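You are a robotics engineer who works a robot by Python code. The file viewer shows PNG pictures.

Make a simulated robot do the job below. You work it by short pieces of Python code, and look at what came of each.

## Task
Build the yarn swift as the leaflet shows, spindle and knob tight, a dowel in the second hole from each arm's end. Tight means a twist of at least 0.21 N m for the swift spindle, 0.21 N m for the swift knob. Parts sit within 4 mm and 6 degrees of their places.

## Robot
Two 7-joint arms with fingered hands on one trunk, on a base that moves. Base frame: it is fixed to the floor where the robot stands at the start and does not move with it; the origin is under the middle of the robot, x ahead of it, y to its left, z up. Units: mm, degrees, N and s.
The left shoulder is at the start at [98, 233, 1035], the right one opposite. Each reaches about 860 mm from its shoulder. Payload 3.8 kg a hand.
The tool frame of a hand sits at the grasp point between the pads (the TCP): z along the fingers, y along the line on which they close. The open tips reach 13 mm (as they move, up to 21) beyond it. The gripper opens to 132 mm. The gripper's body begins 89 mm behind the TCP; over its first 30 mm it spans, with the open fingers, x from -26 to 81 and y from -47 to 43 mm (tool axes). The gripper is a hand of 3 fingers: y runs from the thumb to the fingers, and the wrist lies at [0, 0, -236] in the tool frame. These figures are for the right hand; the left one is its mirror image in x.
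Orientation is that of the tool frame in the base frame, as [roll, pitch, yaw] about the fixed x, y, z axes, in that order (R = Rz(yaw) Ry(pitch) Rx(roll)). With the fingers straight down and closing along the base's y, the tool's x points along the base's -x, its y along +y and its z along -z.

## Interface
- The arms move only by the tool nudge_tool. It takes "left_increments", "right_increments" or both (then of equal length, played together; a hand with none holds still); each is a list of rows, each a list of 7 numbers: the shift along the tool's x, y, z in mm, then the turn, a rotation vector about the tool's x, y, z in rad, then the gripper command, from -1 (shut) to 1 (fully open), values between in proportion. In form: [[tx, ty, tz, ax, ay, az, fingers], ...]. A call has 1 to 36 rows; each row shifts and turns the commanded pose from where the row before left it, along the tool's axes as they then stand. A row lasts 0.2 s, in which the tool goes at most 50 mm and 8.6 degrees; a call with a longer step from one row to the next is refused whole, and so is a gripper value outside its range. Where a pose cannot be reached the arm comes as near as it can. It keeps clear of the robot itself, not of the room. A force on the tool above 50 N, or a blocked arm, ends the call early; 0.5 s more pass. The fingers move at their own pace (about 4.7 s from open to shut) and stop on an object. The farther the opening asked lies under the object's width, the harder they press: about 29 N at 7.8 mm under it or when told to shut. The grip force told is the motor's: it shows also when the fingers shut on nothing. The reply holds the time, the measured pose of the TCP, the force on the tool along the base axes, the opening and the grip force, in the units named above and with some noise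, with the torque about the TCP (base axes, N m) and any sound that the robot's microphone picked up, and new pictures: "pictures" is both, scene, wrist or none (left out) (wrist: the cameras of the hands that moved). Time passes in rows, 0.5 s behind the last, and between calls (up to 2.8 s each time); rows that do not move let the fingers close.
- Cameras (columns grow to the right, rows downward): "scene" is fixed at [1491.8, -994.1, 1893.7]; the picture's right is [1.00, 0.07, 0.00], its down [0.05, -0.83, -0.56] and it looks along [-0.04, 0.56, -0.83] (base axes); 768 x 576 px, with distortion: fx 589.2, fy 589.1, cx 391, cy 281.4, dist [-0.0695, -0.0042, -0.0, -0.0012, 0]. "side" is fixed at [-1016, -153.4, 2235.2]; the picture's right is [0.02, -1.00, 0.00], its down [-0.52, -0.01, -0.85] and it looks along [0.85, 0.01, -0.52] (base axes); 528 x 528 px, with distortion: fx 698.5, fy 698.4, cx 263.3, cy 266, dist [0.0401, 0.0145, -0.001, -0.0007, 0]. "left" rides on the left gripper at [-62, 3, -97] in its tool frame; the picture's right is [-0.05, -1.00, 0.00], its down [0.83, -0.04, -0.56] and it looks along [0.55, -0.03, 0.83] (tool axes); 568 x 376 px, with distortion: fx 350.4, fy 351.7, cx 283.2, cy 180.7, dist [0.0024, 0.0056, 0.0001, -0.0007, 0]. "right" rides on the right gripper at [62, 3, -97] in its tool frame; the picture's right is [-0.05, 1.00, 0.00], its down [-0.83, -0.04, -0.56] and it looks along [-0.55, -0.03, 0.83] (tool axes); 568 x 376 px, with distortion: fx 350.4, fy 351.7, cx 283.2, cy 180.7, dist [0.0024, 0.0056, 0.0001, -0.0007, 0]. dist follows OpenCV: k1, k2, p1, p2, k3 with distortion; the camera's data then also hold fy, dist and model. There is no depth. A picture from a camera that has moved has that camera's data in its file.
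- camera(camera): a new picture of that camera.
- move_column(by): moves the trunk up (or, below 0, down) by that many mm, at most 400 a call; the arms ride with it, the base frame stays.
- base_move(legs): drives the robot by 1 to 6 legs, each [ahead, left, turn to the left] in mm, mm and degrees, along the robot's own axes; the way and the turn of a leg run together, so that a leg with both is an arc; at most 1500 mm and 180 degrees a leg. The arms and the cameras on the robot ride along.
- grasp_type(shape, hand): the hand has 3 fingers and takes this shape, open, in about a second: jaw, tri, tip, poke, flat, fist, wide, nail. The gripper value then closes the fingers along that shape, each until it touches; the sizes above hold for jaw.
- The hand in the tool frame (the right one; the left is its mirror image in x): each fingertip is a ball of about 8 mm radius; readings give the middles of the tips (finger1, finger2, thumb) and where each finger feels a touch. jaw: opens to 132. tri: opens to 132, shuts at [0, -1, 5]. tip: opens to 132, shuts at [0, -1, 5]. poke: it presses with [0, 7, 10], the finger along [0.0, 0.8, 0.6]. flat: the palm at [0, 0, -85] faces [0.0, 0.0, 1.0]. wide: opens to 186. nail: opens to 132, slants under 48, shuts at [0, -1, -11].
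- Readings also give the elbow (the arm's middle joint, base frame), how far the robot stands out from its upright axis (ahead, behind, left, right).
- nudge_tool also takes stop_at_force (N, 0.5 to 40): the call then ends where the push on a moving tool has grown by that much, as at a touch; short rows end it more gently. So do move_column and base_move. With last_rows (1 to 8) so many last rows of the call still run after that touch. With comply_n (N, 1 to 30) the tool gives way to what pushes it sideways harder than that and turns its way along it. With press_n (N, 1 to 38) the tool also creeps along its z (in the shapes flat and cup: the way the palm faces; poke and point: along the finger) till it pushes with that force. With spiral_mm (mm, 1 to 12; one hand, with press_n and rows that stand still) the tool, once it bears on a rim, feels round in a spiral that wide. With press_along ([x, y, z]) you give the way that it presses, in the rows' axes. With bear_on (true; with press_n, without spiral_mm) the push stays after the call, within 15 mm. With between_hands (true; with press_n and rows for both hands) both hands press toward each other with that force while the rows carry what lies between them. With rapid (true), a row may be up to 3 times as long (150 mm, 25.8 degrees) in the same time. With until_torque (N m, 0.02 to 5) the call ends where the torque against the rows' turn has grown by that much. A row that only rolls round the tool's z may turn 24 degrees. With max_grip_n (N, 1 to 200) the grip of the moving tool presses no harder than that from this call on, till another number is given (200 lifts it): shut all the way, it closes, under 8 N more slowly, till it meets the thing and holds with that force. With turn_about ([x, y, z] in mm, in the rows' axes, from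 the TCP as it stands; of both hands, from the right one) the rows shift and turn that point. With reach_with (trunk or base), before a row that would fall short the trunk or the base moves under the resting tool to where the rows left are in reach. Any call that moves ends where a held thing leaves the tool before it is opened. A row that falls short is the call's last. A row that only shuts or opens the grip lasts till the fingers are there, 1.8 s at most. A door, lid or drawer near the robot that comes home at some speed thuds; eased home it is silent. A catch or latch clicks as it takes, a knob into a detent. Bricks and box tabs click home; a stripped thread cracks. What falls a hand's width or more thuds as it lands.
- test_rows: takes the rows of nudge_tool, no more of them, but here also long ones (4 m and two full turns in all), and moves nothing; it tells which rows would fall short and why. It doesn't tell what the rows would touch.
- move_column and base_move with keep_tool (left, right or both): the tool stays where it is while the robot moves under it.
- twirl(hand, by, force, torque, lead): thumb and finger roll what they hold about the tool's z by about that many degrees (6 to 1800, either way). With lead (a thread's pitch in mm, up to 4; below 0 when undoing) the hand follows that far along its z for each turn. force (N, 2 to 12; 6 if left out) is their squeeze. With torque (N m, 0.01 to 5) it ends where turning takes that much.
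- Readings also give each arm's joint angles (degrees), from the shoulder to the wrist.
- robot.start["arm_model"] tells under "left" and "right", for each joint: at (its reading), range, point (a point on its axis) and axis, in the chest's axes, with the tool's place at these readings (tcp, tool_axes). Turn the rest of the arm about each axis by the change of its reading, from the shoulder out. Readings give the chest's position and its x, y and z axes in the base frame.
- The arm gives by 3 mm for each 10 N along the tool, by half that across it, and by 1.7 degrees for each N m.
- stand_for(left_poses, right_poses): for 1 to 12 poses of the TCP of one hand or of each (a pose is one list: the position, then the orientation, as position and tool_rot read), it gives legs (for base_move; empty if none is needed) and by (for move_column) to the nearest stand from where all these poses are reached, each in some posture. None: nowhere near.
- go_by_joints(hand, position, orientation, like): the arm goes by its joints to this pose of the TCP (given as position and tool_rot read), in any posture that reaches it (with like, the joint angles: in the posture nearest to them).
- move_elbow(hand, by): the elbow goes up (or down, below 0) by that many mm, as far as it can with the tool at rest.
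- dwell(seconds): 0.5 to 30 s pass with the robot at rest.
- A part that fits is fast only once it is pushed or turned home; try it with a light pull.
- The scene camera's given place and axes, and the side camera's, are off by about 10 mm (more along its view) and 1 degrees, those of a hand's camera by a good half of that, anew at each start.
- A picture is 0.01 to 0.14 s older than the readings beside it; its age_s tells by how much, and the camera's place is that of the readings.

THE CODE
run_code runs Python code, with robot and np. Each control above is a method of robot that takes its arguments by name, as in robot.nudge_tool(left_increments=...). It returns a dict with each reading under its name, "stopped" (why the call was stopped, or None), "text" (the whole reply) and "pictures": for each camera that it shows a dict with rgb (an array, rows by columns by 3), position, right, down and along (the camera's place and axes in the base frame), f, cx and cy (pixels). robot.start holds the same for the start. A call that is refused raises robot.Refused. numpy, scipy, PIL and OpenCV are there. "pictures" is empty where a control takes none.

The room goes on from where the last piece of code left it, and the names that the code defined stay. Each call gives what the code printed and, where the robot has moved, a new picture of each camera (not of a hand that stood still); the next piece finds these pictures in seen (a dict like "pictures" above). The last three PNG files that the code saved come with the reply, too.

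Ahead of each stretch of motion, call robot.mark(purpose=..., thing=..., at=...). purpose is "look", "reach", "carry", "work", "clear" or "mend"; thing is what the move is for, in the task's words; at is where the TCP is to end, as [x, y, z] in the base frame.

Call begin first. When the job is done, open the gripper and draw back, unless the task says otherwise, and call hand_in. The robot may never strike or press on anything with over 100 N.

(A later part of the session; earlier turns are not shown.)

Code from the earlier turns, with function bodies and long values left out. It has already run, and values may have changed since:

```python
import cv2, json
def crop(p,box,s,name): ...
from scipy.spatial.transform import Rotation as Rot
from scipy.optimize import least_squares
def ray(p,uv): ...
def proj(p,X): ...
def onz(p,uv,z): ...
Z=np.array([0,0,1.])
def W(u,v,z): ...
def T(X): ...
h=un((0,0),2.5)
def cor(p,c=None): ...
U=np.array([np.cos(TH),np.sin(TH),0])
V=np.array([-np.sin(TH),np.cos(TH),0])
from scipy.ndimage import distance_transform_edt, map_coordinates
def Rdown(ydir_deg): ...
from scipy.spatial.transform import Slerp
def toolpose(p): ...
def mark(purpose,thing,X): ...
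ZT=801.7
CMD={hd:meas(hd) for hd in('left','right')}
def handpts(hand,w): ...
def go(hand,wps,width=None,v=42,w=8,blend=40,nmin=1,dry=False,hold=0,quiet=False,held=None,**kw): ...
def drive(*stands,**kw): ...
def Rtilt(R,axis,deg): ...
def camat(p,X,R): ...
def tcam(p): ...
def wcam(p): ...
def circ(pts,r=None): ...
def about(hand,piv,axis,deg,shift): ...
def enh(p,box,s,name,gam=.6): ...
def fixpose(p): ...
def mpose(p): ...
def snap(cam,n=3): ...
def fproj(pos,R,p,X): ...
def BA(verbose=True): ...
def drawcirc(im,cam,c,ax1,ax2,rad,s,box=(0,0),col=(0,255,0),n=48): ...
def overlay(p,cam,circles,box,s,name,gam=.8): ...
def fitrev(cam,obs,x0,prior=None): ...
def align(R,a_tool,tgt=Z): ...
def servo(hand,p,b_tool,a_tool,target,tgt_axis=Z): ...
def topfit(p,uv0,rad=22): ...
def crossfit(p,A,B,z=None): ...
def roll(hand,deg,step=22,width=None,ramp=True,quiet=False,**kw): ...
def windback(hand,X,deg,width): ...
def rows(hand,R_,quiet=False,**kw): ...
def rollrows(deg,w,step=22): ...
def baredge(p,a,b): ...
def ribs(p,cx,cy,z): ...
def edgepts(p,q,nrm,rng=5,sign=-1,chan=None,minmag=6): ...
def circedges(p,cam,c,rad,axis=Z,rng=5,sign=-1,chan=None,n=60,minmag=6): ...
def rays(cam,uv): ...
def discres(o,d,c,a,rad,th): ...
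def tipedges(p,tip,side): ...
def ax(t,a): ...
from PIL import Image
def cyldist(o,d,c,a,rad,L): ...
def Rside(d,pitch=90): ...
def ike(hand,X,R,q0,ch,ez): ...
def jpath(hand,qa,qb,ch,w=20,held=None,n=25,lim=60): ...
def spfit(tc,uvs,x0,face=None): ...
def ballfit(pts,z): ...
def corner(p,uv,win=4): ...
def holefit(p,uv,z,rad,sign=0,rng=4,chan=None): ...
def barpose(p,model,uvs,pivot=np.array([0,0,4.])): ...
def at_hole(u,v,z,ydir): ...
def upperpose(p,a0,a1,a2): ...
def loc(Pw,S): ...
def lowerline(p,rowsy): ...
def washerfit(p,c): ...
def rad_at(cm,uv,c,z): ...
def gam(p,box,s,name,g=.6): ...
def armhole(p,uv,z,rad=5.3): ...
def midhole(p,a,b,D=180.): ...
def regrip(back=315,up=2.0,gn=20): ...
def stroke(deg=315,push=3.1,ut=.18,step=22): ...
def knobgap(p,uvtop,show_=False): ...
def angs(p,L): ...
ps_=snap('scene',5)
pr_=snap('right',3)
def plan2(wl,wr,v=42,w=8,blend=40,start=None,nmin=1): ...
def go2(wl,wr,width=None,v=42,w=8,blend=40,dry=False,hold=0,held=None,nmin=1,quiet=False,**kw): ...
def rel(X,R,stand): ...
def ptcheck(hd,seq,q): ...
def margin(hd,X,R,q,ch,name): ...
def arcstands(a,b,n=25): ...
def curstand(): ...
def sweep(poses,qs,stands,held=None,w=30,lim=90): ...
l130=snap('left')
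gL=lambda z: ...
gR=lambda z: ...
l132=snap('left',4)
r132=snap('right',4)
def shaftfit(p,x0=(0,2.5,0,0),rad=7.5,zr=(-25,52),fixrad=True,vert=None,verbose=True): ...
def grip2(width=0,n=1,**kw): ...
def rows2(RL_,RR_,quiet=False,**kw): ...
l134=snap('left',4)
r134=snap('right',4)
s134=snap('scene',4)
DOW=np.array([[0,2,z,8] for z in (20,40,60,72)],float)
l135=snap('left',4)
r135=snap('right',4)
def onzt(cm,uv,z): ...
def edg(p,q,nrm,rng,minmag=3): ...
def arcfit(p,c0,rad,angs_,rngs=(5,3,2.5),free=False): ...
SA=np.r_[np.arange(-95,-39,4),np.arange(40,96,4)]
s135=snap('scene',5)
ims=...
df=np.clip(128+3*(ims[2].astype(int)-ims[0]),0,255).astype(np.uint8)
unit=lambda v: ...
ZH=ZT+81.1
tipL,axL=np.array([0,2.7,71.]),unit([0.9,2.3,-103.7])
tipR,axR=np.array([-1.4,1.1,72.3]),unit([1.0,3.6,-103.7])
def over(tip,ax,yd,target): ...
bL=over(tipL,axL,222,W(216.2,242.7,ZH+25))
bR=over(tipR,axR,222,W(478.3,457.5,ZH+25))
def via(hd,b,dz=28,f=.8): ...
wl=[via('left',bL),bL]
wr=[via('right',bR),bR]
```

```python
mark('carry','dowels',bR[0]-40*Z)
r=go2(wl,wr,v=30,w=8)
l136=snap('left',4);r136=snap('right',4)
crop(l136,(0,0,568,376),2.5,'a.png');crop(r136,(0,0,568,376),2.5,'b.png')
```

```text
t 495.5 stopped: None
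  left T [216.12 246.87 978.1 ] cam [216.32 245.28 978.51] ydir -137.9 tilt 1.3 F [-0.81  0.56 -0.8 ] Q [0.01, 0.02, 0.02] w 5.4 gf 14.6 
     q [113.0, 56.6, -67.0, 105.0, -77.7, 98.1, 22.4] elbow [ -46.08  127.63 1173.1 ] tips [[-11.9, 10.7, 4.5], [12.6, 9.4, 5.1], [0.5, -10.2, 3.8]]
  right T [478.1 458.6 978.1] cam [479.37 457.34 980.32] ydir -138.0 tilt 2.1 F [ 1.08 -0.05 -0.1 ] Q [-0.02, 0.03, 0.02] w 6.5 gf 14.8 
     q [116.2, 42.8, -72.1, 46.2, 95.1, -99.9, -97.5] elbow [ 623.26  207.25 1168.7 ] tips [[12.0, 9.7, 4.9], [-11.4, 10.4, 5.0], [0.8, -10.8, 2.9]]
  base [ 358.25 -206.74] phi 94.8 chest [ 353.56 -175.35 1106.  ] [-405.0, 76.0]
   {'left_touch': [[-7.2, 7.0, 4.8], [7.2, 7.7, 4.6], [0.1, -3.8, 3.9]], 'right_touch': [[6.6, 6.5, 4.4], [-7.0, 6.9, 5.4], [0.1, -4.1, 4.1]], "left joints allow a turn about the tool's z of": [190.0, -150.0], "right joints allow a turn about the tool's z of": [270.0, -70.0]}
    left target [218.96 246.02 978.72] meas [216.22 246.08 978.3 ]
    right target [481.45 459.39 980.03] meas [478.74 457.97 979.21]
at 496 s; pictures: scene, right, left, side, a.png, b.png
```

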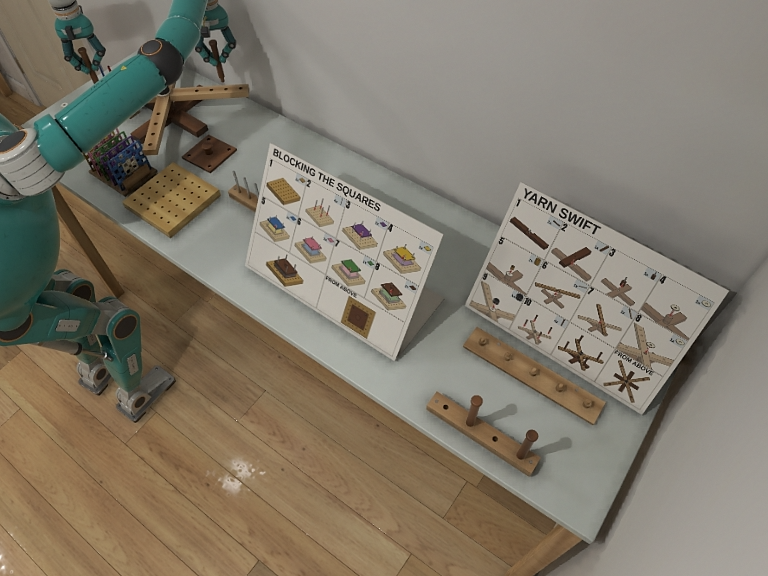

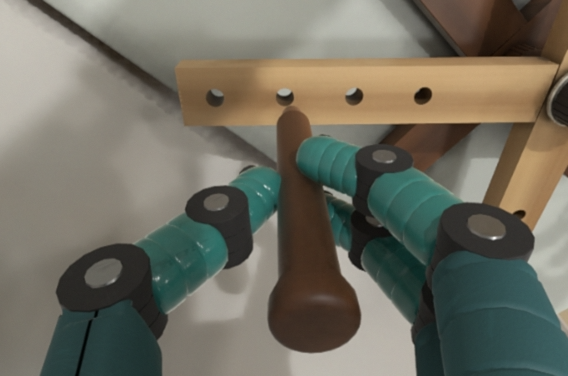

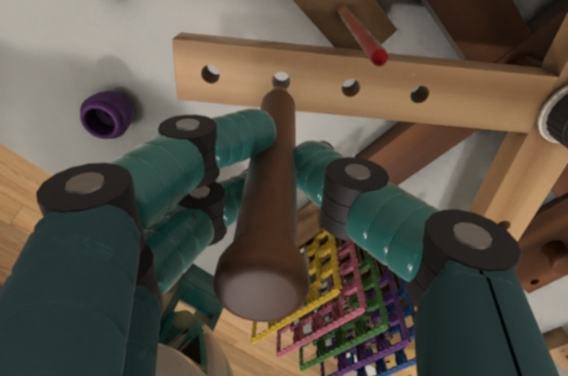

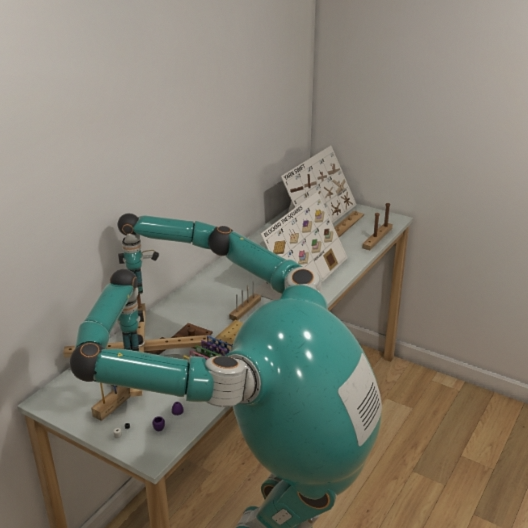

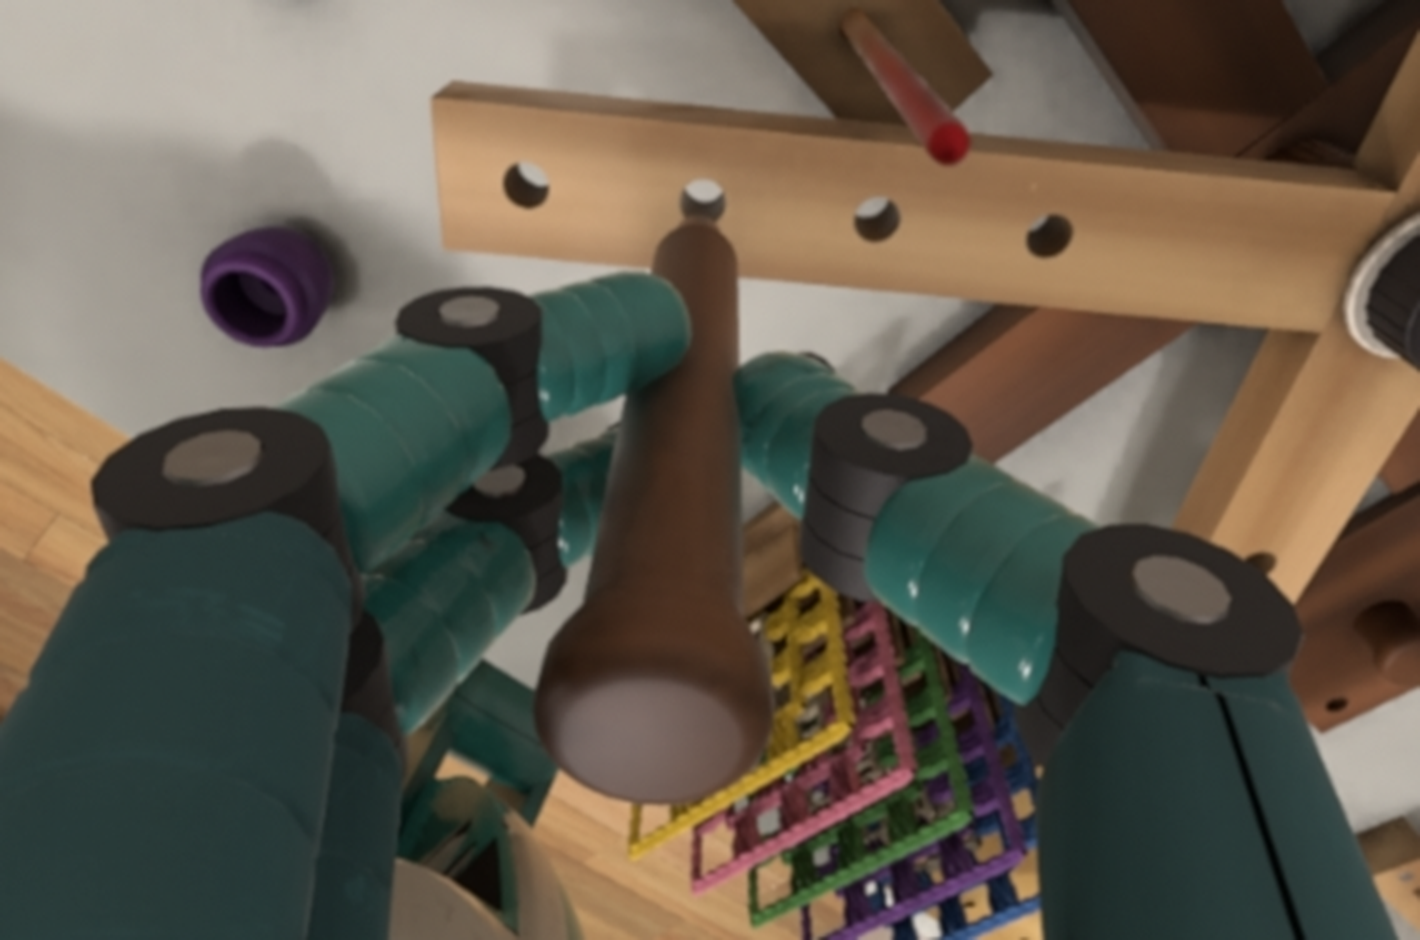

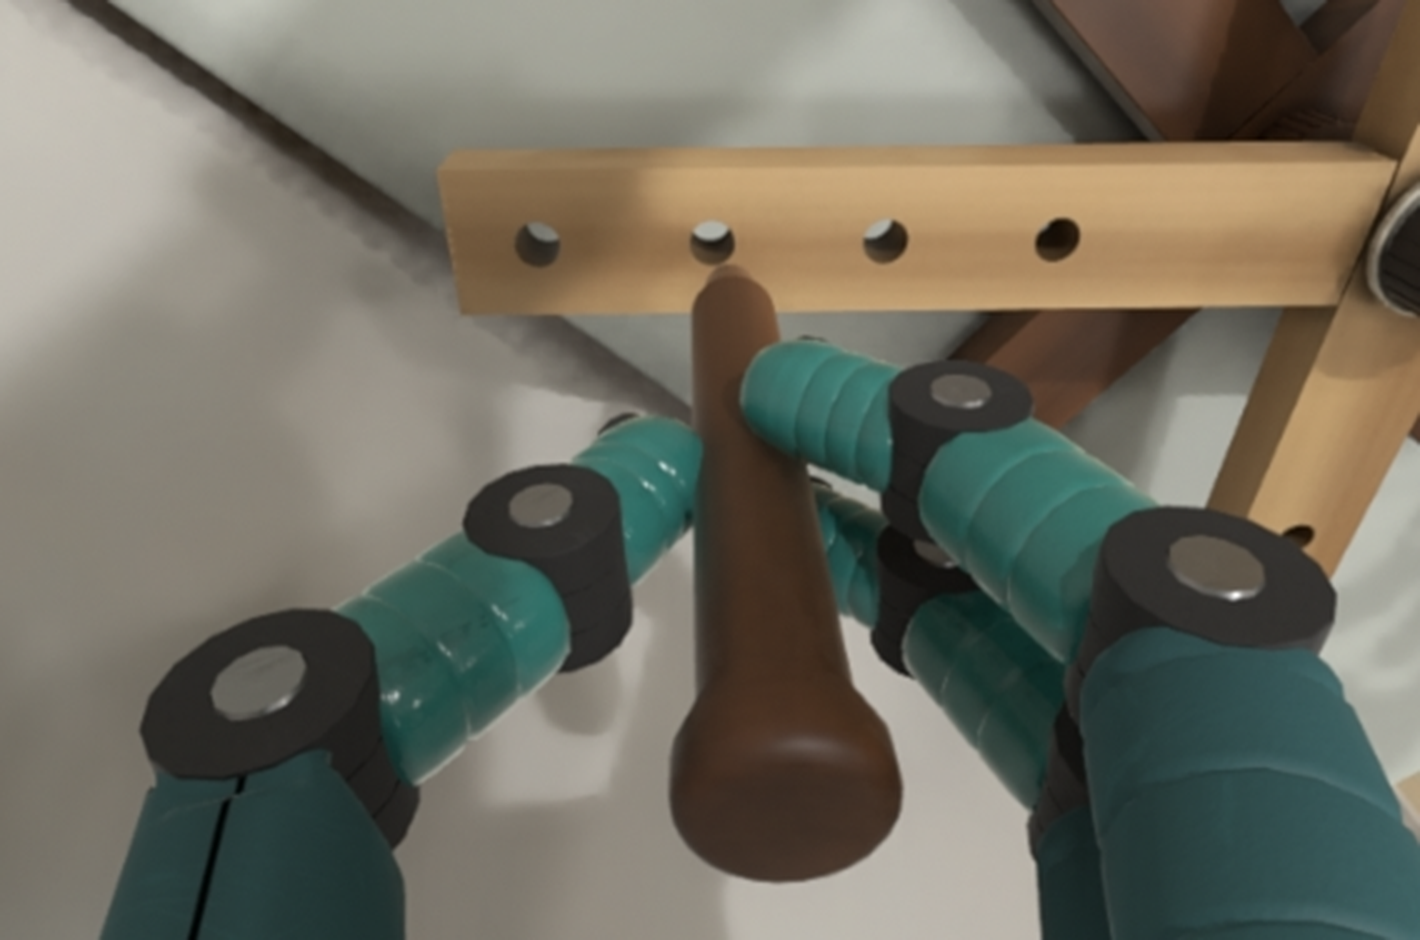

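```python
def holes(p,uvs,zs=None):
    H=[armhole(p,h(*a),ZH) for a in uvs];print(p['cam'],[T(c)[:2].round(2).tolist() for c,_ in H],[round(float(r_),2) for _,r_ in H],[round(float(np.linalg.norm(H[i][0]-H[i+1][0])),2) for i in range(len(H)-1)]);return [c for c,_ in H]
def dowel(p,head,zs):
    sh=arcfit(p,[0,2.3,zs],7.8,SA);ref=np.array([-.2,.08,0]) if p['cam']=='left' else np.array([-.3,.1,0])
    hd_=onzt(tcam(p),h(*head),zs-103.7)-ref;ax=unit(hd_-sh[0]);tip=sh[0]-14.7*ax;print('  shoulder',sh,'head',hd_,'tip',tip,'tilt',np.degrees(ax[:2]));return tip,ax
def report(p,tip,ax,tg):
    X,R=toolpose(p);d=tg-(X+R@tip);print(p['cam'],'hole',T(tg),'hole-tip uvz',np.array([d@U,d@V,d[2]]),'tool',R.T@np.r_[d[:2],0],'axis tilt',np.degrees([(R@ax)@U,(R@ax)@V]))
holes(l136,[(526,184),(703,201),(877,218),(1049,235)]);holes(r136,[(537,244),(712,242),(885,241),(1057,239)])
tL=midhole(l136,(526,184),(877,218),80);tR=midhole(r136,(537,244),(885,241),80)
tipL,axL=dowel(l136,(653,698),56.3);tipR,axR=dowel(r136,(786.5,780),57.5)
report(l136,tipL,axL,tL);report(r136,tipR,axR,tR)
for p,tip,ax,tg,box,nm in ((l136,tipL,axL,tL,(250,65,310,125),'a.png'),(r136,tipR,axR,tR,(260,80,320,140),'b.png')):
    X,R=toolpose(p);overlay(p,tcam(p),[(tip+14.7*ax,7.8),(tip,4.2,(255,0,0)),(R.T@(tg-X),5.15,(0,255,255))],box,16,nm)
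s136=snap('scene',6);crop(s136,(190,30,260,110),12,'c.png')
```

```text
left [[183.53, 216.81], [214.45, 242.27], [245.37, 267.73], [276.26, 293.25]] [5.04, 5.12, 5.08, 5.04] [40.05, 40.05, 40.07]
right [[508.39, 482.99], [477.63, 457.48], [446.81, 432.04], [415.94, 406.61]] [5.07, 5.13, 5.09, 5.09] [39.97, 39.96, 40.0]
5.04 5.08
5.07 5.09
  shoulder (array([-0.01,  3.06, 56.3 ]), 7.8, 28, np.float64(0.06)) head [  1.01   5.32 -47.4 ] tip [-0.16  2.74 71.  ] tilt [0.57 1.25]
  shoulder (array([-1.03,  1.82, 57.5 ]), 7.8, 28, np.float64(0.06)) head [ -0.01   5.14 -46.2 ] tip [-1.17  1.35 72.19] tilt [0.56 1.83]
left hole [214.4  242.33 883.04] hole-tip uvz [  0.97  -0.53 -24.34] tool [ 1.04 -0.36  0.  ] axis tilt [-0.03 -0.05]
right hole [477.56 457.56 882.63] hole-tip uvz [  2.06   1.86 -24.47] tool [-0.   -2.78 -0.1 ] axis tilt [0.17 0.13]
at 496 s; pictures: a.png, b.png, c.png
```

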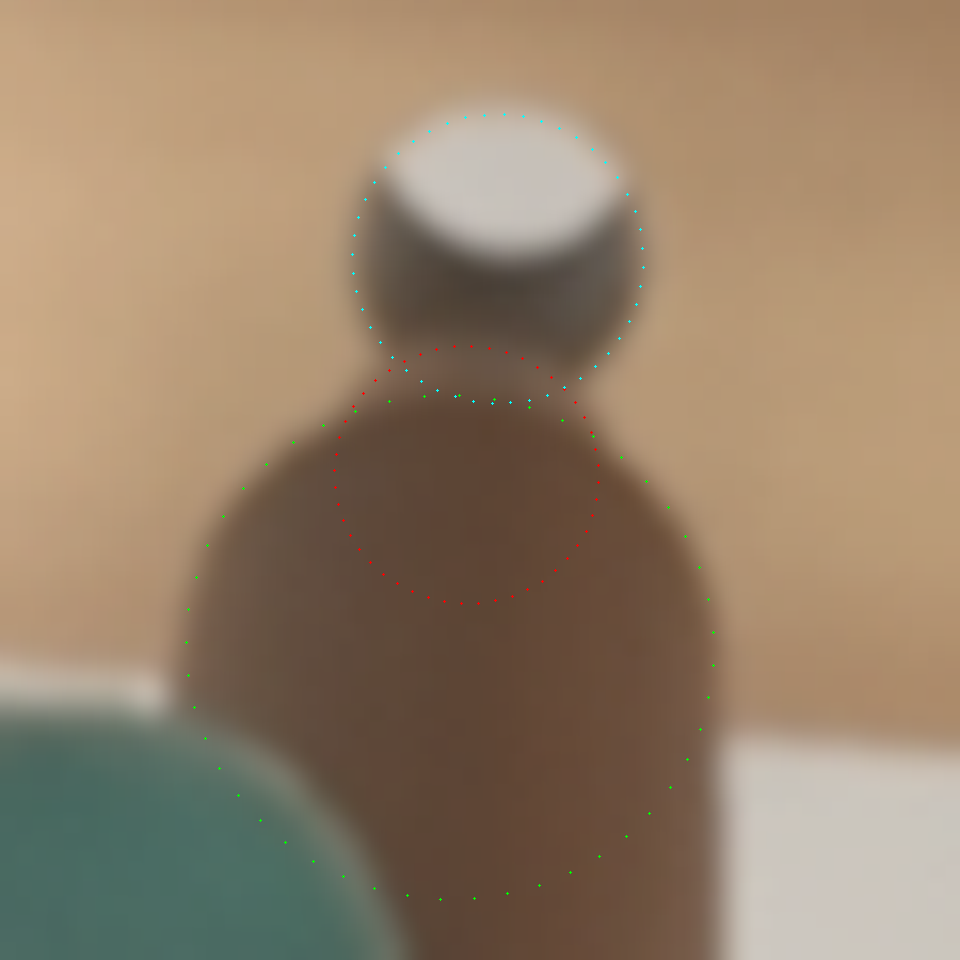

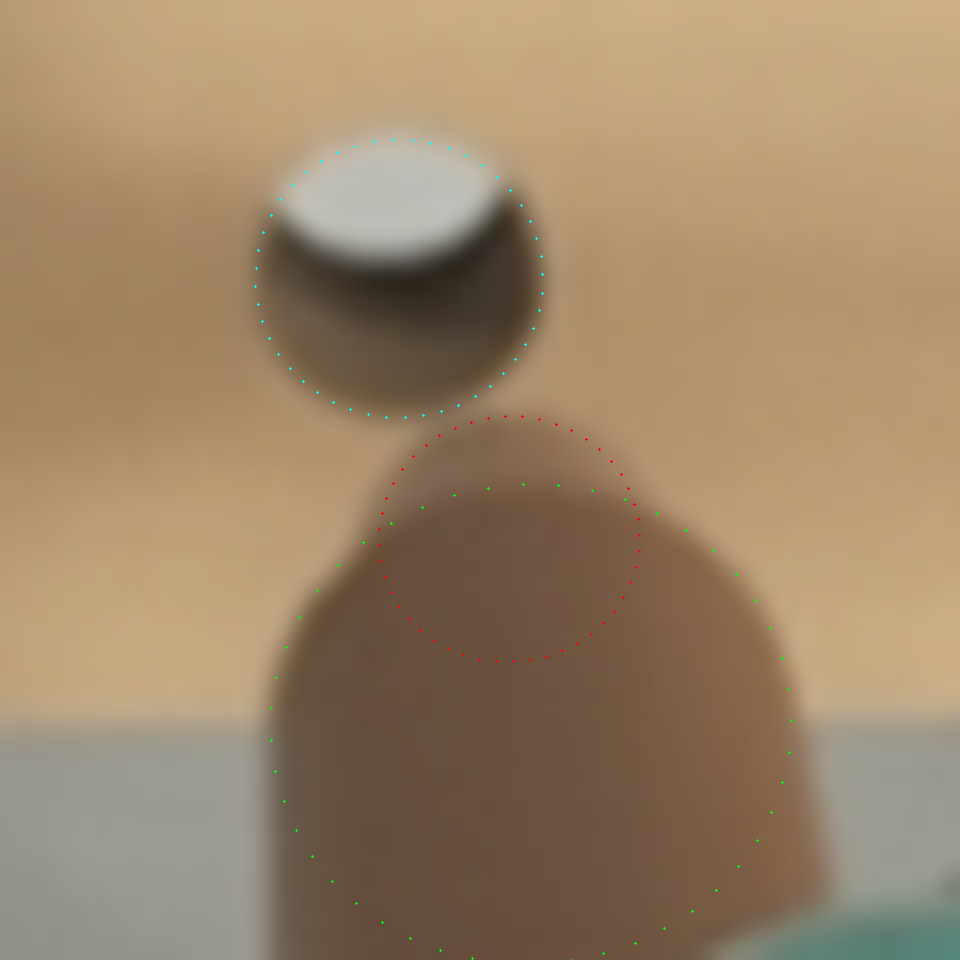

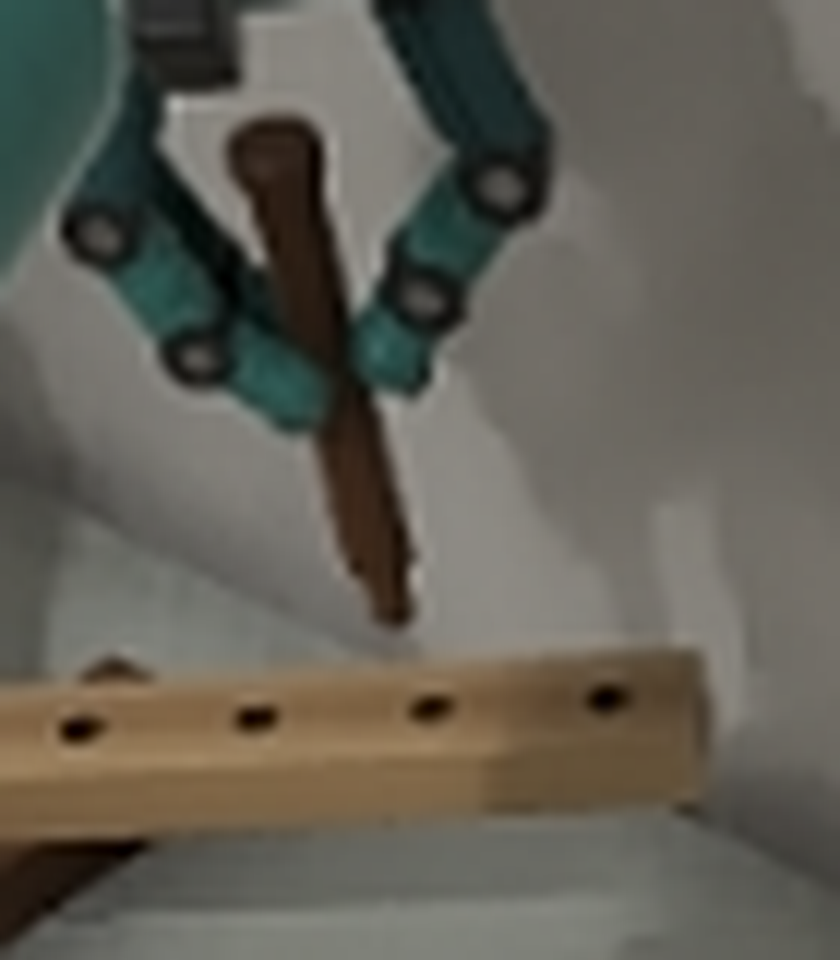

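```python
def autohole(p,tg,ang):
    d=40*(np.cos(np.radians(ang))*U+np.sin(np.radians(ang))*V);a,b=[tuple((proj(cor(p),tg+s*d)[0]+.5)*2.5) for s in (1,-1)]
    return midhole(p,a,b,80)
r=go2([servo('left',l136,tipL,None,tL+4*Z)],[servo('right',r136,tipR,None,tR+4*Z)],v=8,hold=1)
l137=snap('left',4);r137=snap('right',4)
tL=autohole(l137,tL,39.5);tR=autohole(r137,tR,39.5)
report(l137,tipL,axL,tL);report(r137,tipR,axR,tR)
def ov2(pl,pr):
    ims=[]
    for p,tip,ax,tg,box in ((pl,tipL,axL,tL,(250,65,310,125)),(pr,tipR,axR,tR,(260,80,320,140))):
        X,R=toolpose(p);overlay(p,tcam(p),[(tip+14.7*ax,7.8),(tip,4.2,(255,0,0)),(R.T@(tg-X),5.15,(0,255,255))],box,11,'a.png');ims.append(np.array(Image.open('a.png')))
    Image.fromarray(np.hstack(ims)).save('a.png')
ov2(l137,r137)
s137=snap('scene',6);crop(s137,(190,30,260,110),12,'c.png')
```

```text
t 497.5 stopped: None
  left T [219.55 247.77 957.1 ] cam [218.32 245.82 956.74] ydir -137.8 tilt 1.3 F [ 0.24  0.38 -0.9 ] Q [-0.01, 0.01, 0.01] w 5.4 gf 14.8 
     q [111.5, 56.1, -69.1, 105.7, -79.5, 95.5, 22.7] elbow [ -49.25  123.97 1167.4 ] tips [[-11.9, 10.7, 4.5], [12.6, 9.4, 5.1], [0.5, -10.2, 3.8]]
  right T [481.9  462.17 960.5 ] cam [484.25 461.09 960.27] ydir -137.9 tilt 2.0 F [ 1.24 -0.31 -0.5 ] Q [0.06, -0.01, 0.01] w 6.5 gf 14.9 
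     q [114.0, 42.8, -72.1, 46.8, 94.4, -98.0, -97.8] elbow [ 626.38  208.08 1157.  ] tips [[12.0, 9.7, 4.9], [-11.4, 10.4, 5.0], [0.8, -10.8, 2.9]]
  base [ 358.25 -206.74] phi 94.8 chest [ 354.4  -176.36 1107.7 ] [-405.0, 76.0]
   {'left_touch': [[-7.5, 8.1, 5.5], [7.0, 8.2, 4.7], [-0.6, -3.2, 3.2]], 'right_touch': [[7.2, 7.3, 4.9], [-7.6, 6.7, 5.0], [0.7, -4.1, 4.0]], "left joints allow a turn about the tool's z of": [190.0, -150.0], "right joints allow a turn about the tool's z of": [270.0, -70.0]}
    left target [219.93 245.49 958.38] meas [218.93 246.8  956.92]
    right target [483.51 461.26 959.56] meas [483.08 461.63 960.38]
5.05 5.02
5.64 5.13
left hole [214.72 242.35 882.43] hole-tip uvz [-1.32 -1.24 -3.58] tool [0.03 1.81 0.04] axis tilt [ 0.07 -0.06]
right hole [478.07 458.31 883.07] hole-tip uvz [-1.73 -1.13 -5.21] tool [-0.32  2.04  0.07] axis tilt [0.2  0.06]
at 498 s; pictures: scene, right, left, side, a.png, c.png
```

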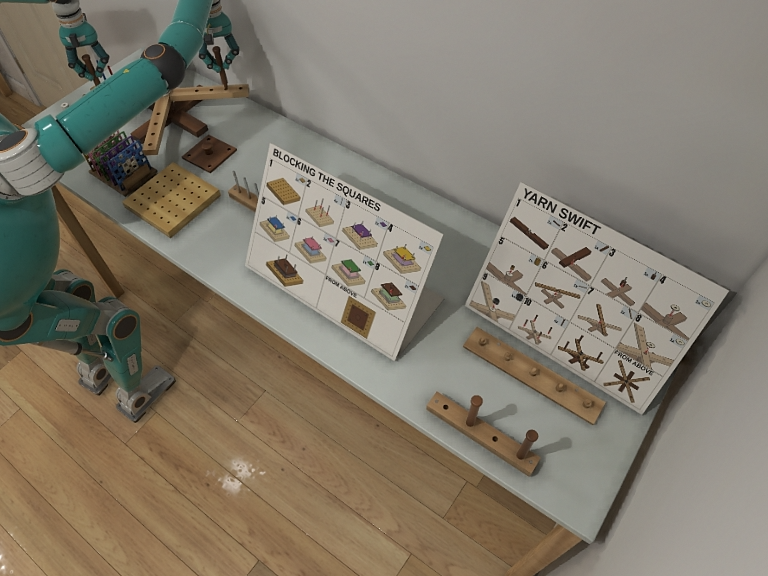

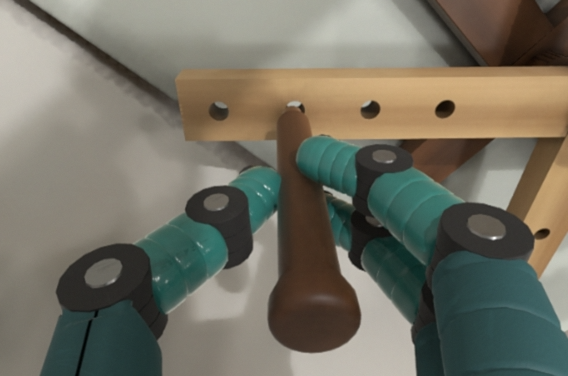

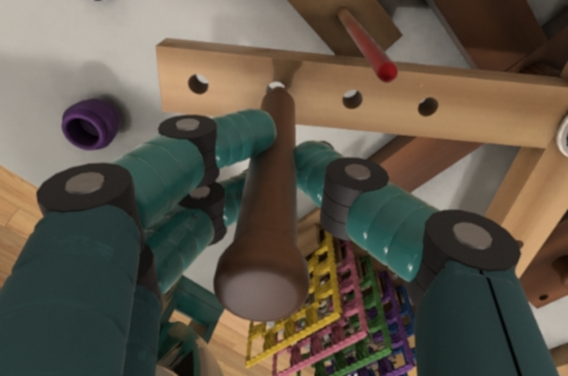

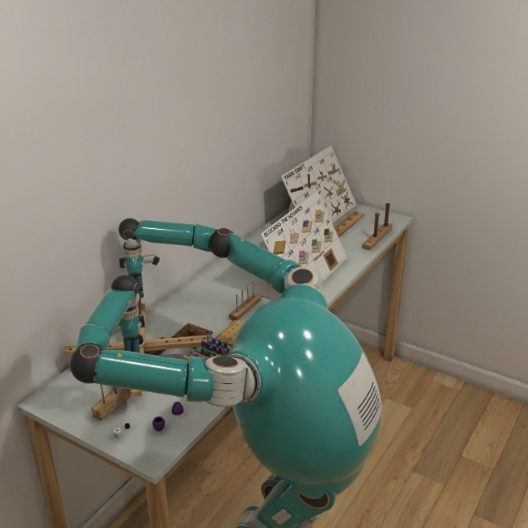

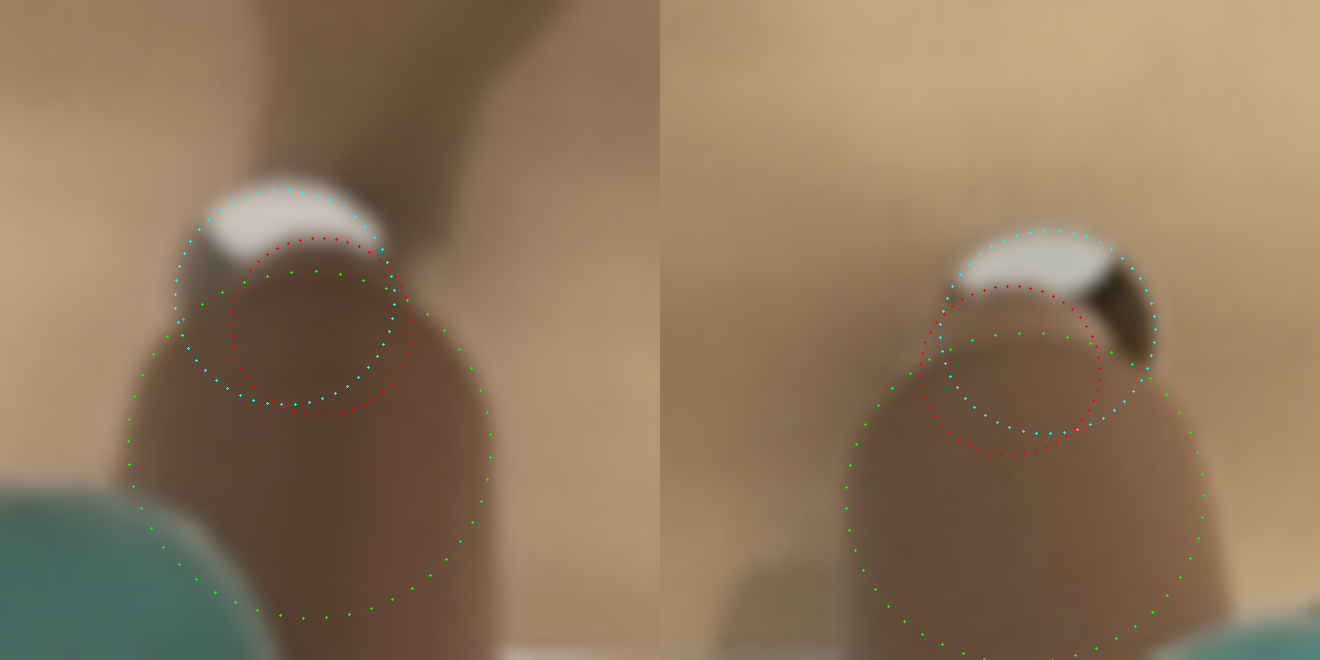

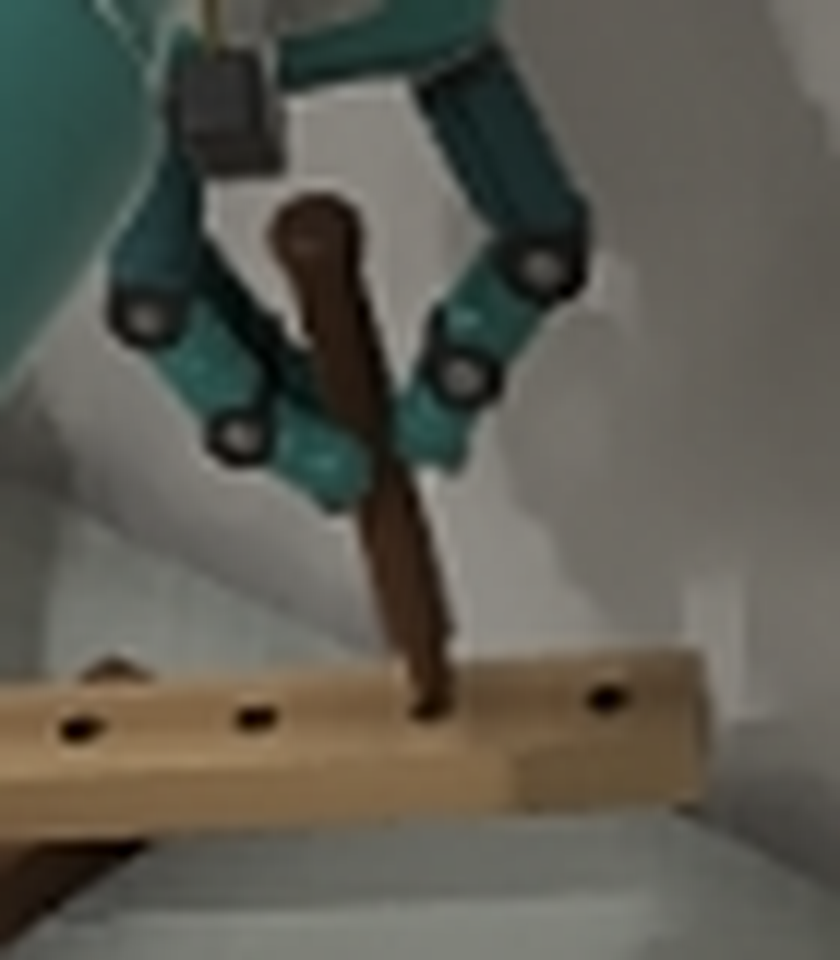

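```python
def autohole(p,tg,ang):
    e_=np.cos(np.radians(ang))*U+np.sin(np.radians(ang))*V;cm=cor(p);g=cv2.GaussianBlur(p['rgb'].astype(np.float32)@np.array([1,0,-1],np.float32),(0,0),4);ab=[]
    for s in (1,-1):
        q=np.round(proj(cm,tg+s*40*e_)[0]).astype(int);w_=g[q[1]-8:q[1]+9,q[0]-8:q[0]+9];k=np.unravel_index(w_.argmin(),w_.shape);ab.append(tuple((q+[k[1]-8,k[0]-8]+.5)*2.5))
    return midhole(p,*ab,80)
tL=autohole(l137,tL,39.5);tR=autohole(r137,tR,39.5)
report(l137,tipL,axL,tL);report(r137,tipR,axR,tR)
r=go2([servo('left',l137,tipL,None,tL+2*Z)],[servo('right',r137,tipR,None,tR+2*Z)],v=4,hold=1,quiet=True)
l138=snap('left',4);r138=snap('right',4)
tL=autohole(l138,tL,39.5);tR=autohole(r138,tR,39.5)
report(l138,tipL,axL,tL);report(r138,tipR,axR,tR);ov2(l138,r138)
```

```text
5.05 5.02
5.15 5.13
left hole [214.72 242.35 882.43] hole-tip uvz [-1.32 -1.24 -3.58] tool [0.03 1.81 0.04] axis tilt [ 0.07 -0.06]
right hole [478.12 458.49 883.59] hole-tip uvz [-1.68 -0.96 -4.69] tool [-0.42  1.88  0.06] axis tilt [0.2  0.06]
5.09 5.04
5.55 5.13
left hole [214.31 241.82 882.9 ] hole-tip uvz [-0.22  0.64 -2.55] tool [-0.62 -0.27 -0.01] axis tilt [-0.   -0.07]
right hole [477.88 458.93 882.4 ] hole-tip uvz [ 0.1   0.04 -2.62] tool [ 0.03 -0.1  -0.  ] axis tilt [0.23 0.03]
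at 498 s; pictures: scene, side, a.png
```

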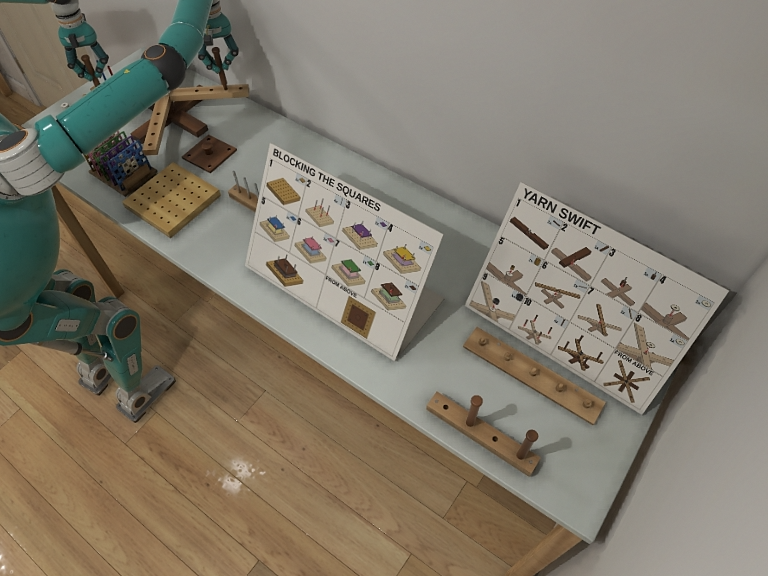

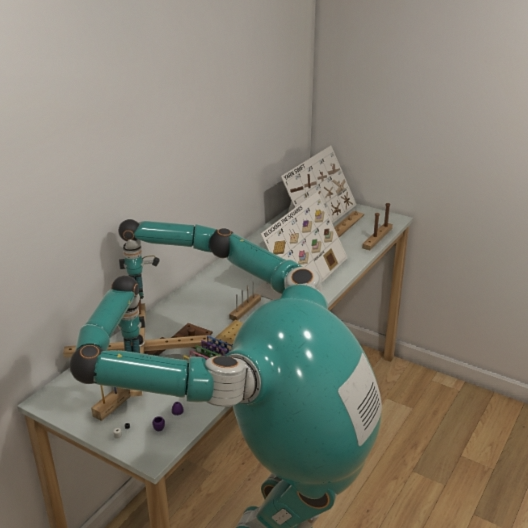

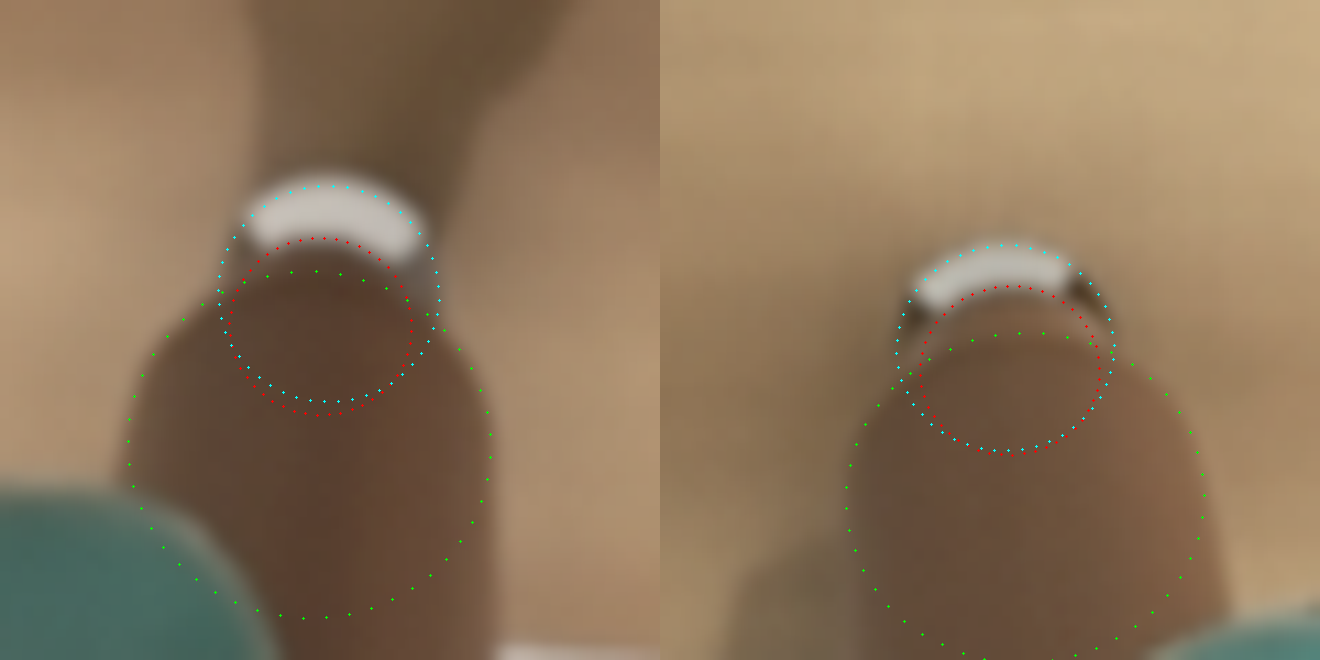

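```python
wl=[servo('left',l138,tipL,None,tL+z*Z) for z in (1,-15.5)];wr=[servo('right',r138,tipR,None,tR+z*Z) for z in (1,-15.5)]
mark('work','dowels',wr[-1][0])
r=go2(wl,wr,v=2.2,blend=0,hold=2,stop_at_force=4)
l139=snap('left',4);r139=snap('right',4)
crop(l139,(0,0,568,376),2.5,'b.png');crop(r139,(0,0,568,376),2.5,'c.png')
tL=autohole(l139,tL,39.5);tR=autohole(r139,tR,39.5)
report(l139,tipL,axL,tL);report(r139,tipR,axR,tR);ov2(l139,r139)
```

```text
t 501.0 stopped: None
  left T [217.6  244.61 937.9 ] cam [215.8  243.78 937.32] ydir -137.8 tilt 1.3 F [ 0.82  0.38 -0.2 ] Q [0.05, -0.04, -0.01] w 5.5 gf 15.7 
     q [109.5, 56.3, -69.8, 107.1, -81.4, 93.8, 23.2] elbow [ -51.25  122.06 1154.3 ] tips [[-11.9, 10.7, 4.5], [12.6, 9.4, 5.1], [0.5, -10.2, 3.8]]
  right T [480.6  460.46 937.6 ] cam [480.69 460.22 938.36] ydir -137.9 tilt 2.0 F [0.09 0.05 0.5 ] Q [0.01, -0.01, -0.01] w 6.5 gf 14.9 
     q [111.8, 42.9, -71.9, 48.6, 93.7, -96.2, -96.8] elbow [ 634.14  205.87 1144.6 ] tips [[12.0, 9.7, 4.9], [-11.4, 10.4, 5.0], [0.8, -10.8, 2.9]]
  base [ 358.25 -206.74] phi 94.8 chest [ 354.26 -176.32 1107.7 ] [-405.0, 76.0]
   {'left_mean force': [0.26, -0.08, -0.22], 'left_touch': [[-7.0, 8.9, 5.6], [5.8, 8.0, 4.4], [0.1, -3.4, 4.1]], 'right_mean force': [0.13, 0.32, 0.1], 'right_touch': [[6.9, 7.1, 4.6], [-6.7, 7.0, 5.1], [1.0, -3.9, 3.3]], "left joints allow a turn about the tool's z of": [190.0, -150.0], "right joints allow a turn about the tool's z of": [270.0, -70.0]}
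    left target [218.39 244.88 938.75] meas [216.7  244.19 937.61]
    right target [481.93 460.34 938.75] meas [480.65 460.34 937.98]
5.05 5.07
5.12 5.1
left hole [214.09 242.31 882.4 ] hole-tip uvz [ 0.27  1.3  15.71] tool [-0.78 -1.08 -0.03] axis tilt [ 0.06 -0.08]
right hole [477.85 458.36 881.97] hole-tip uvz [ 0.48  0.22 16.1 ] tool [ 0.16 -0.5  -0.02] axis tilt [0.2  0.07]
at 501 s; pictures: scene, right, left, side, b.png, c.png, a.png
```

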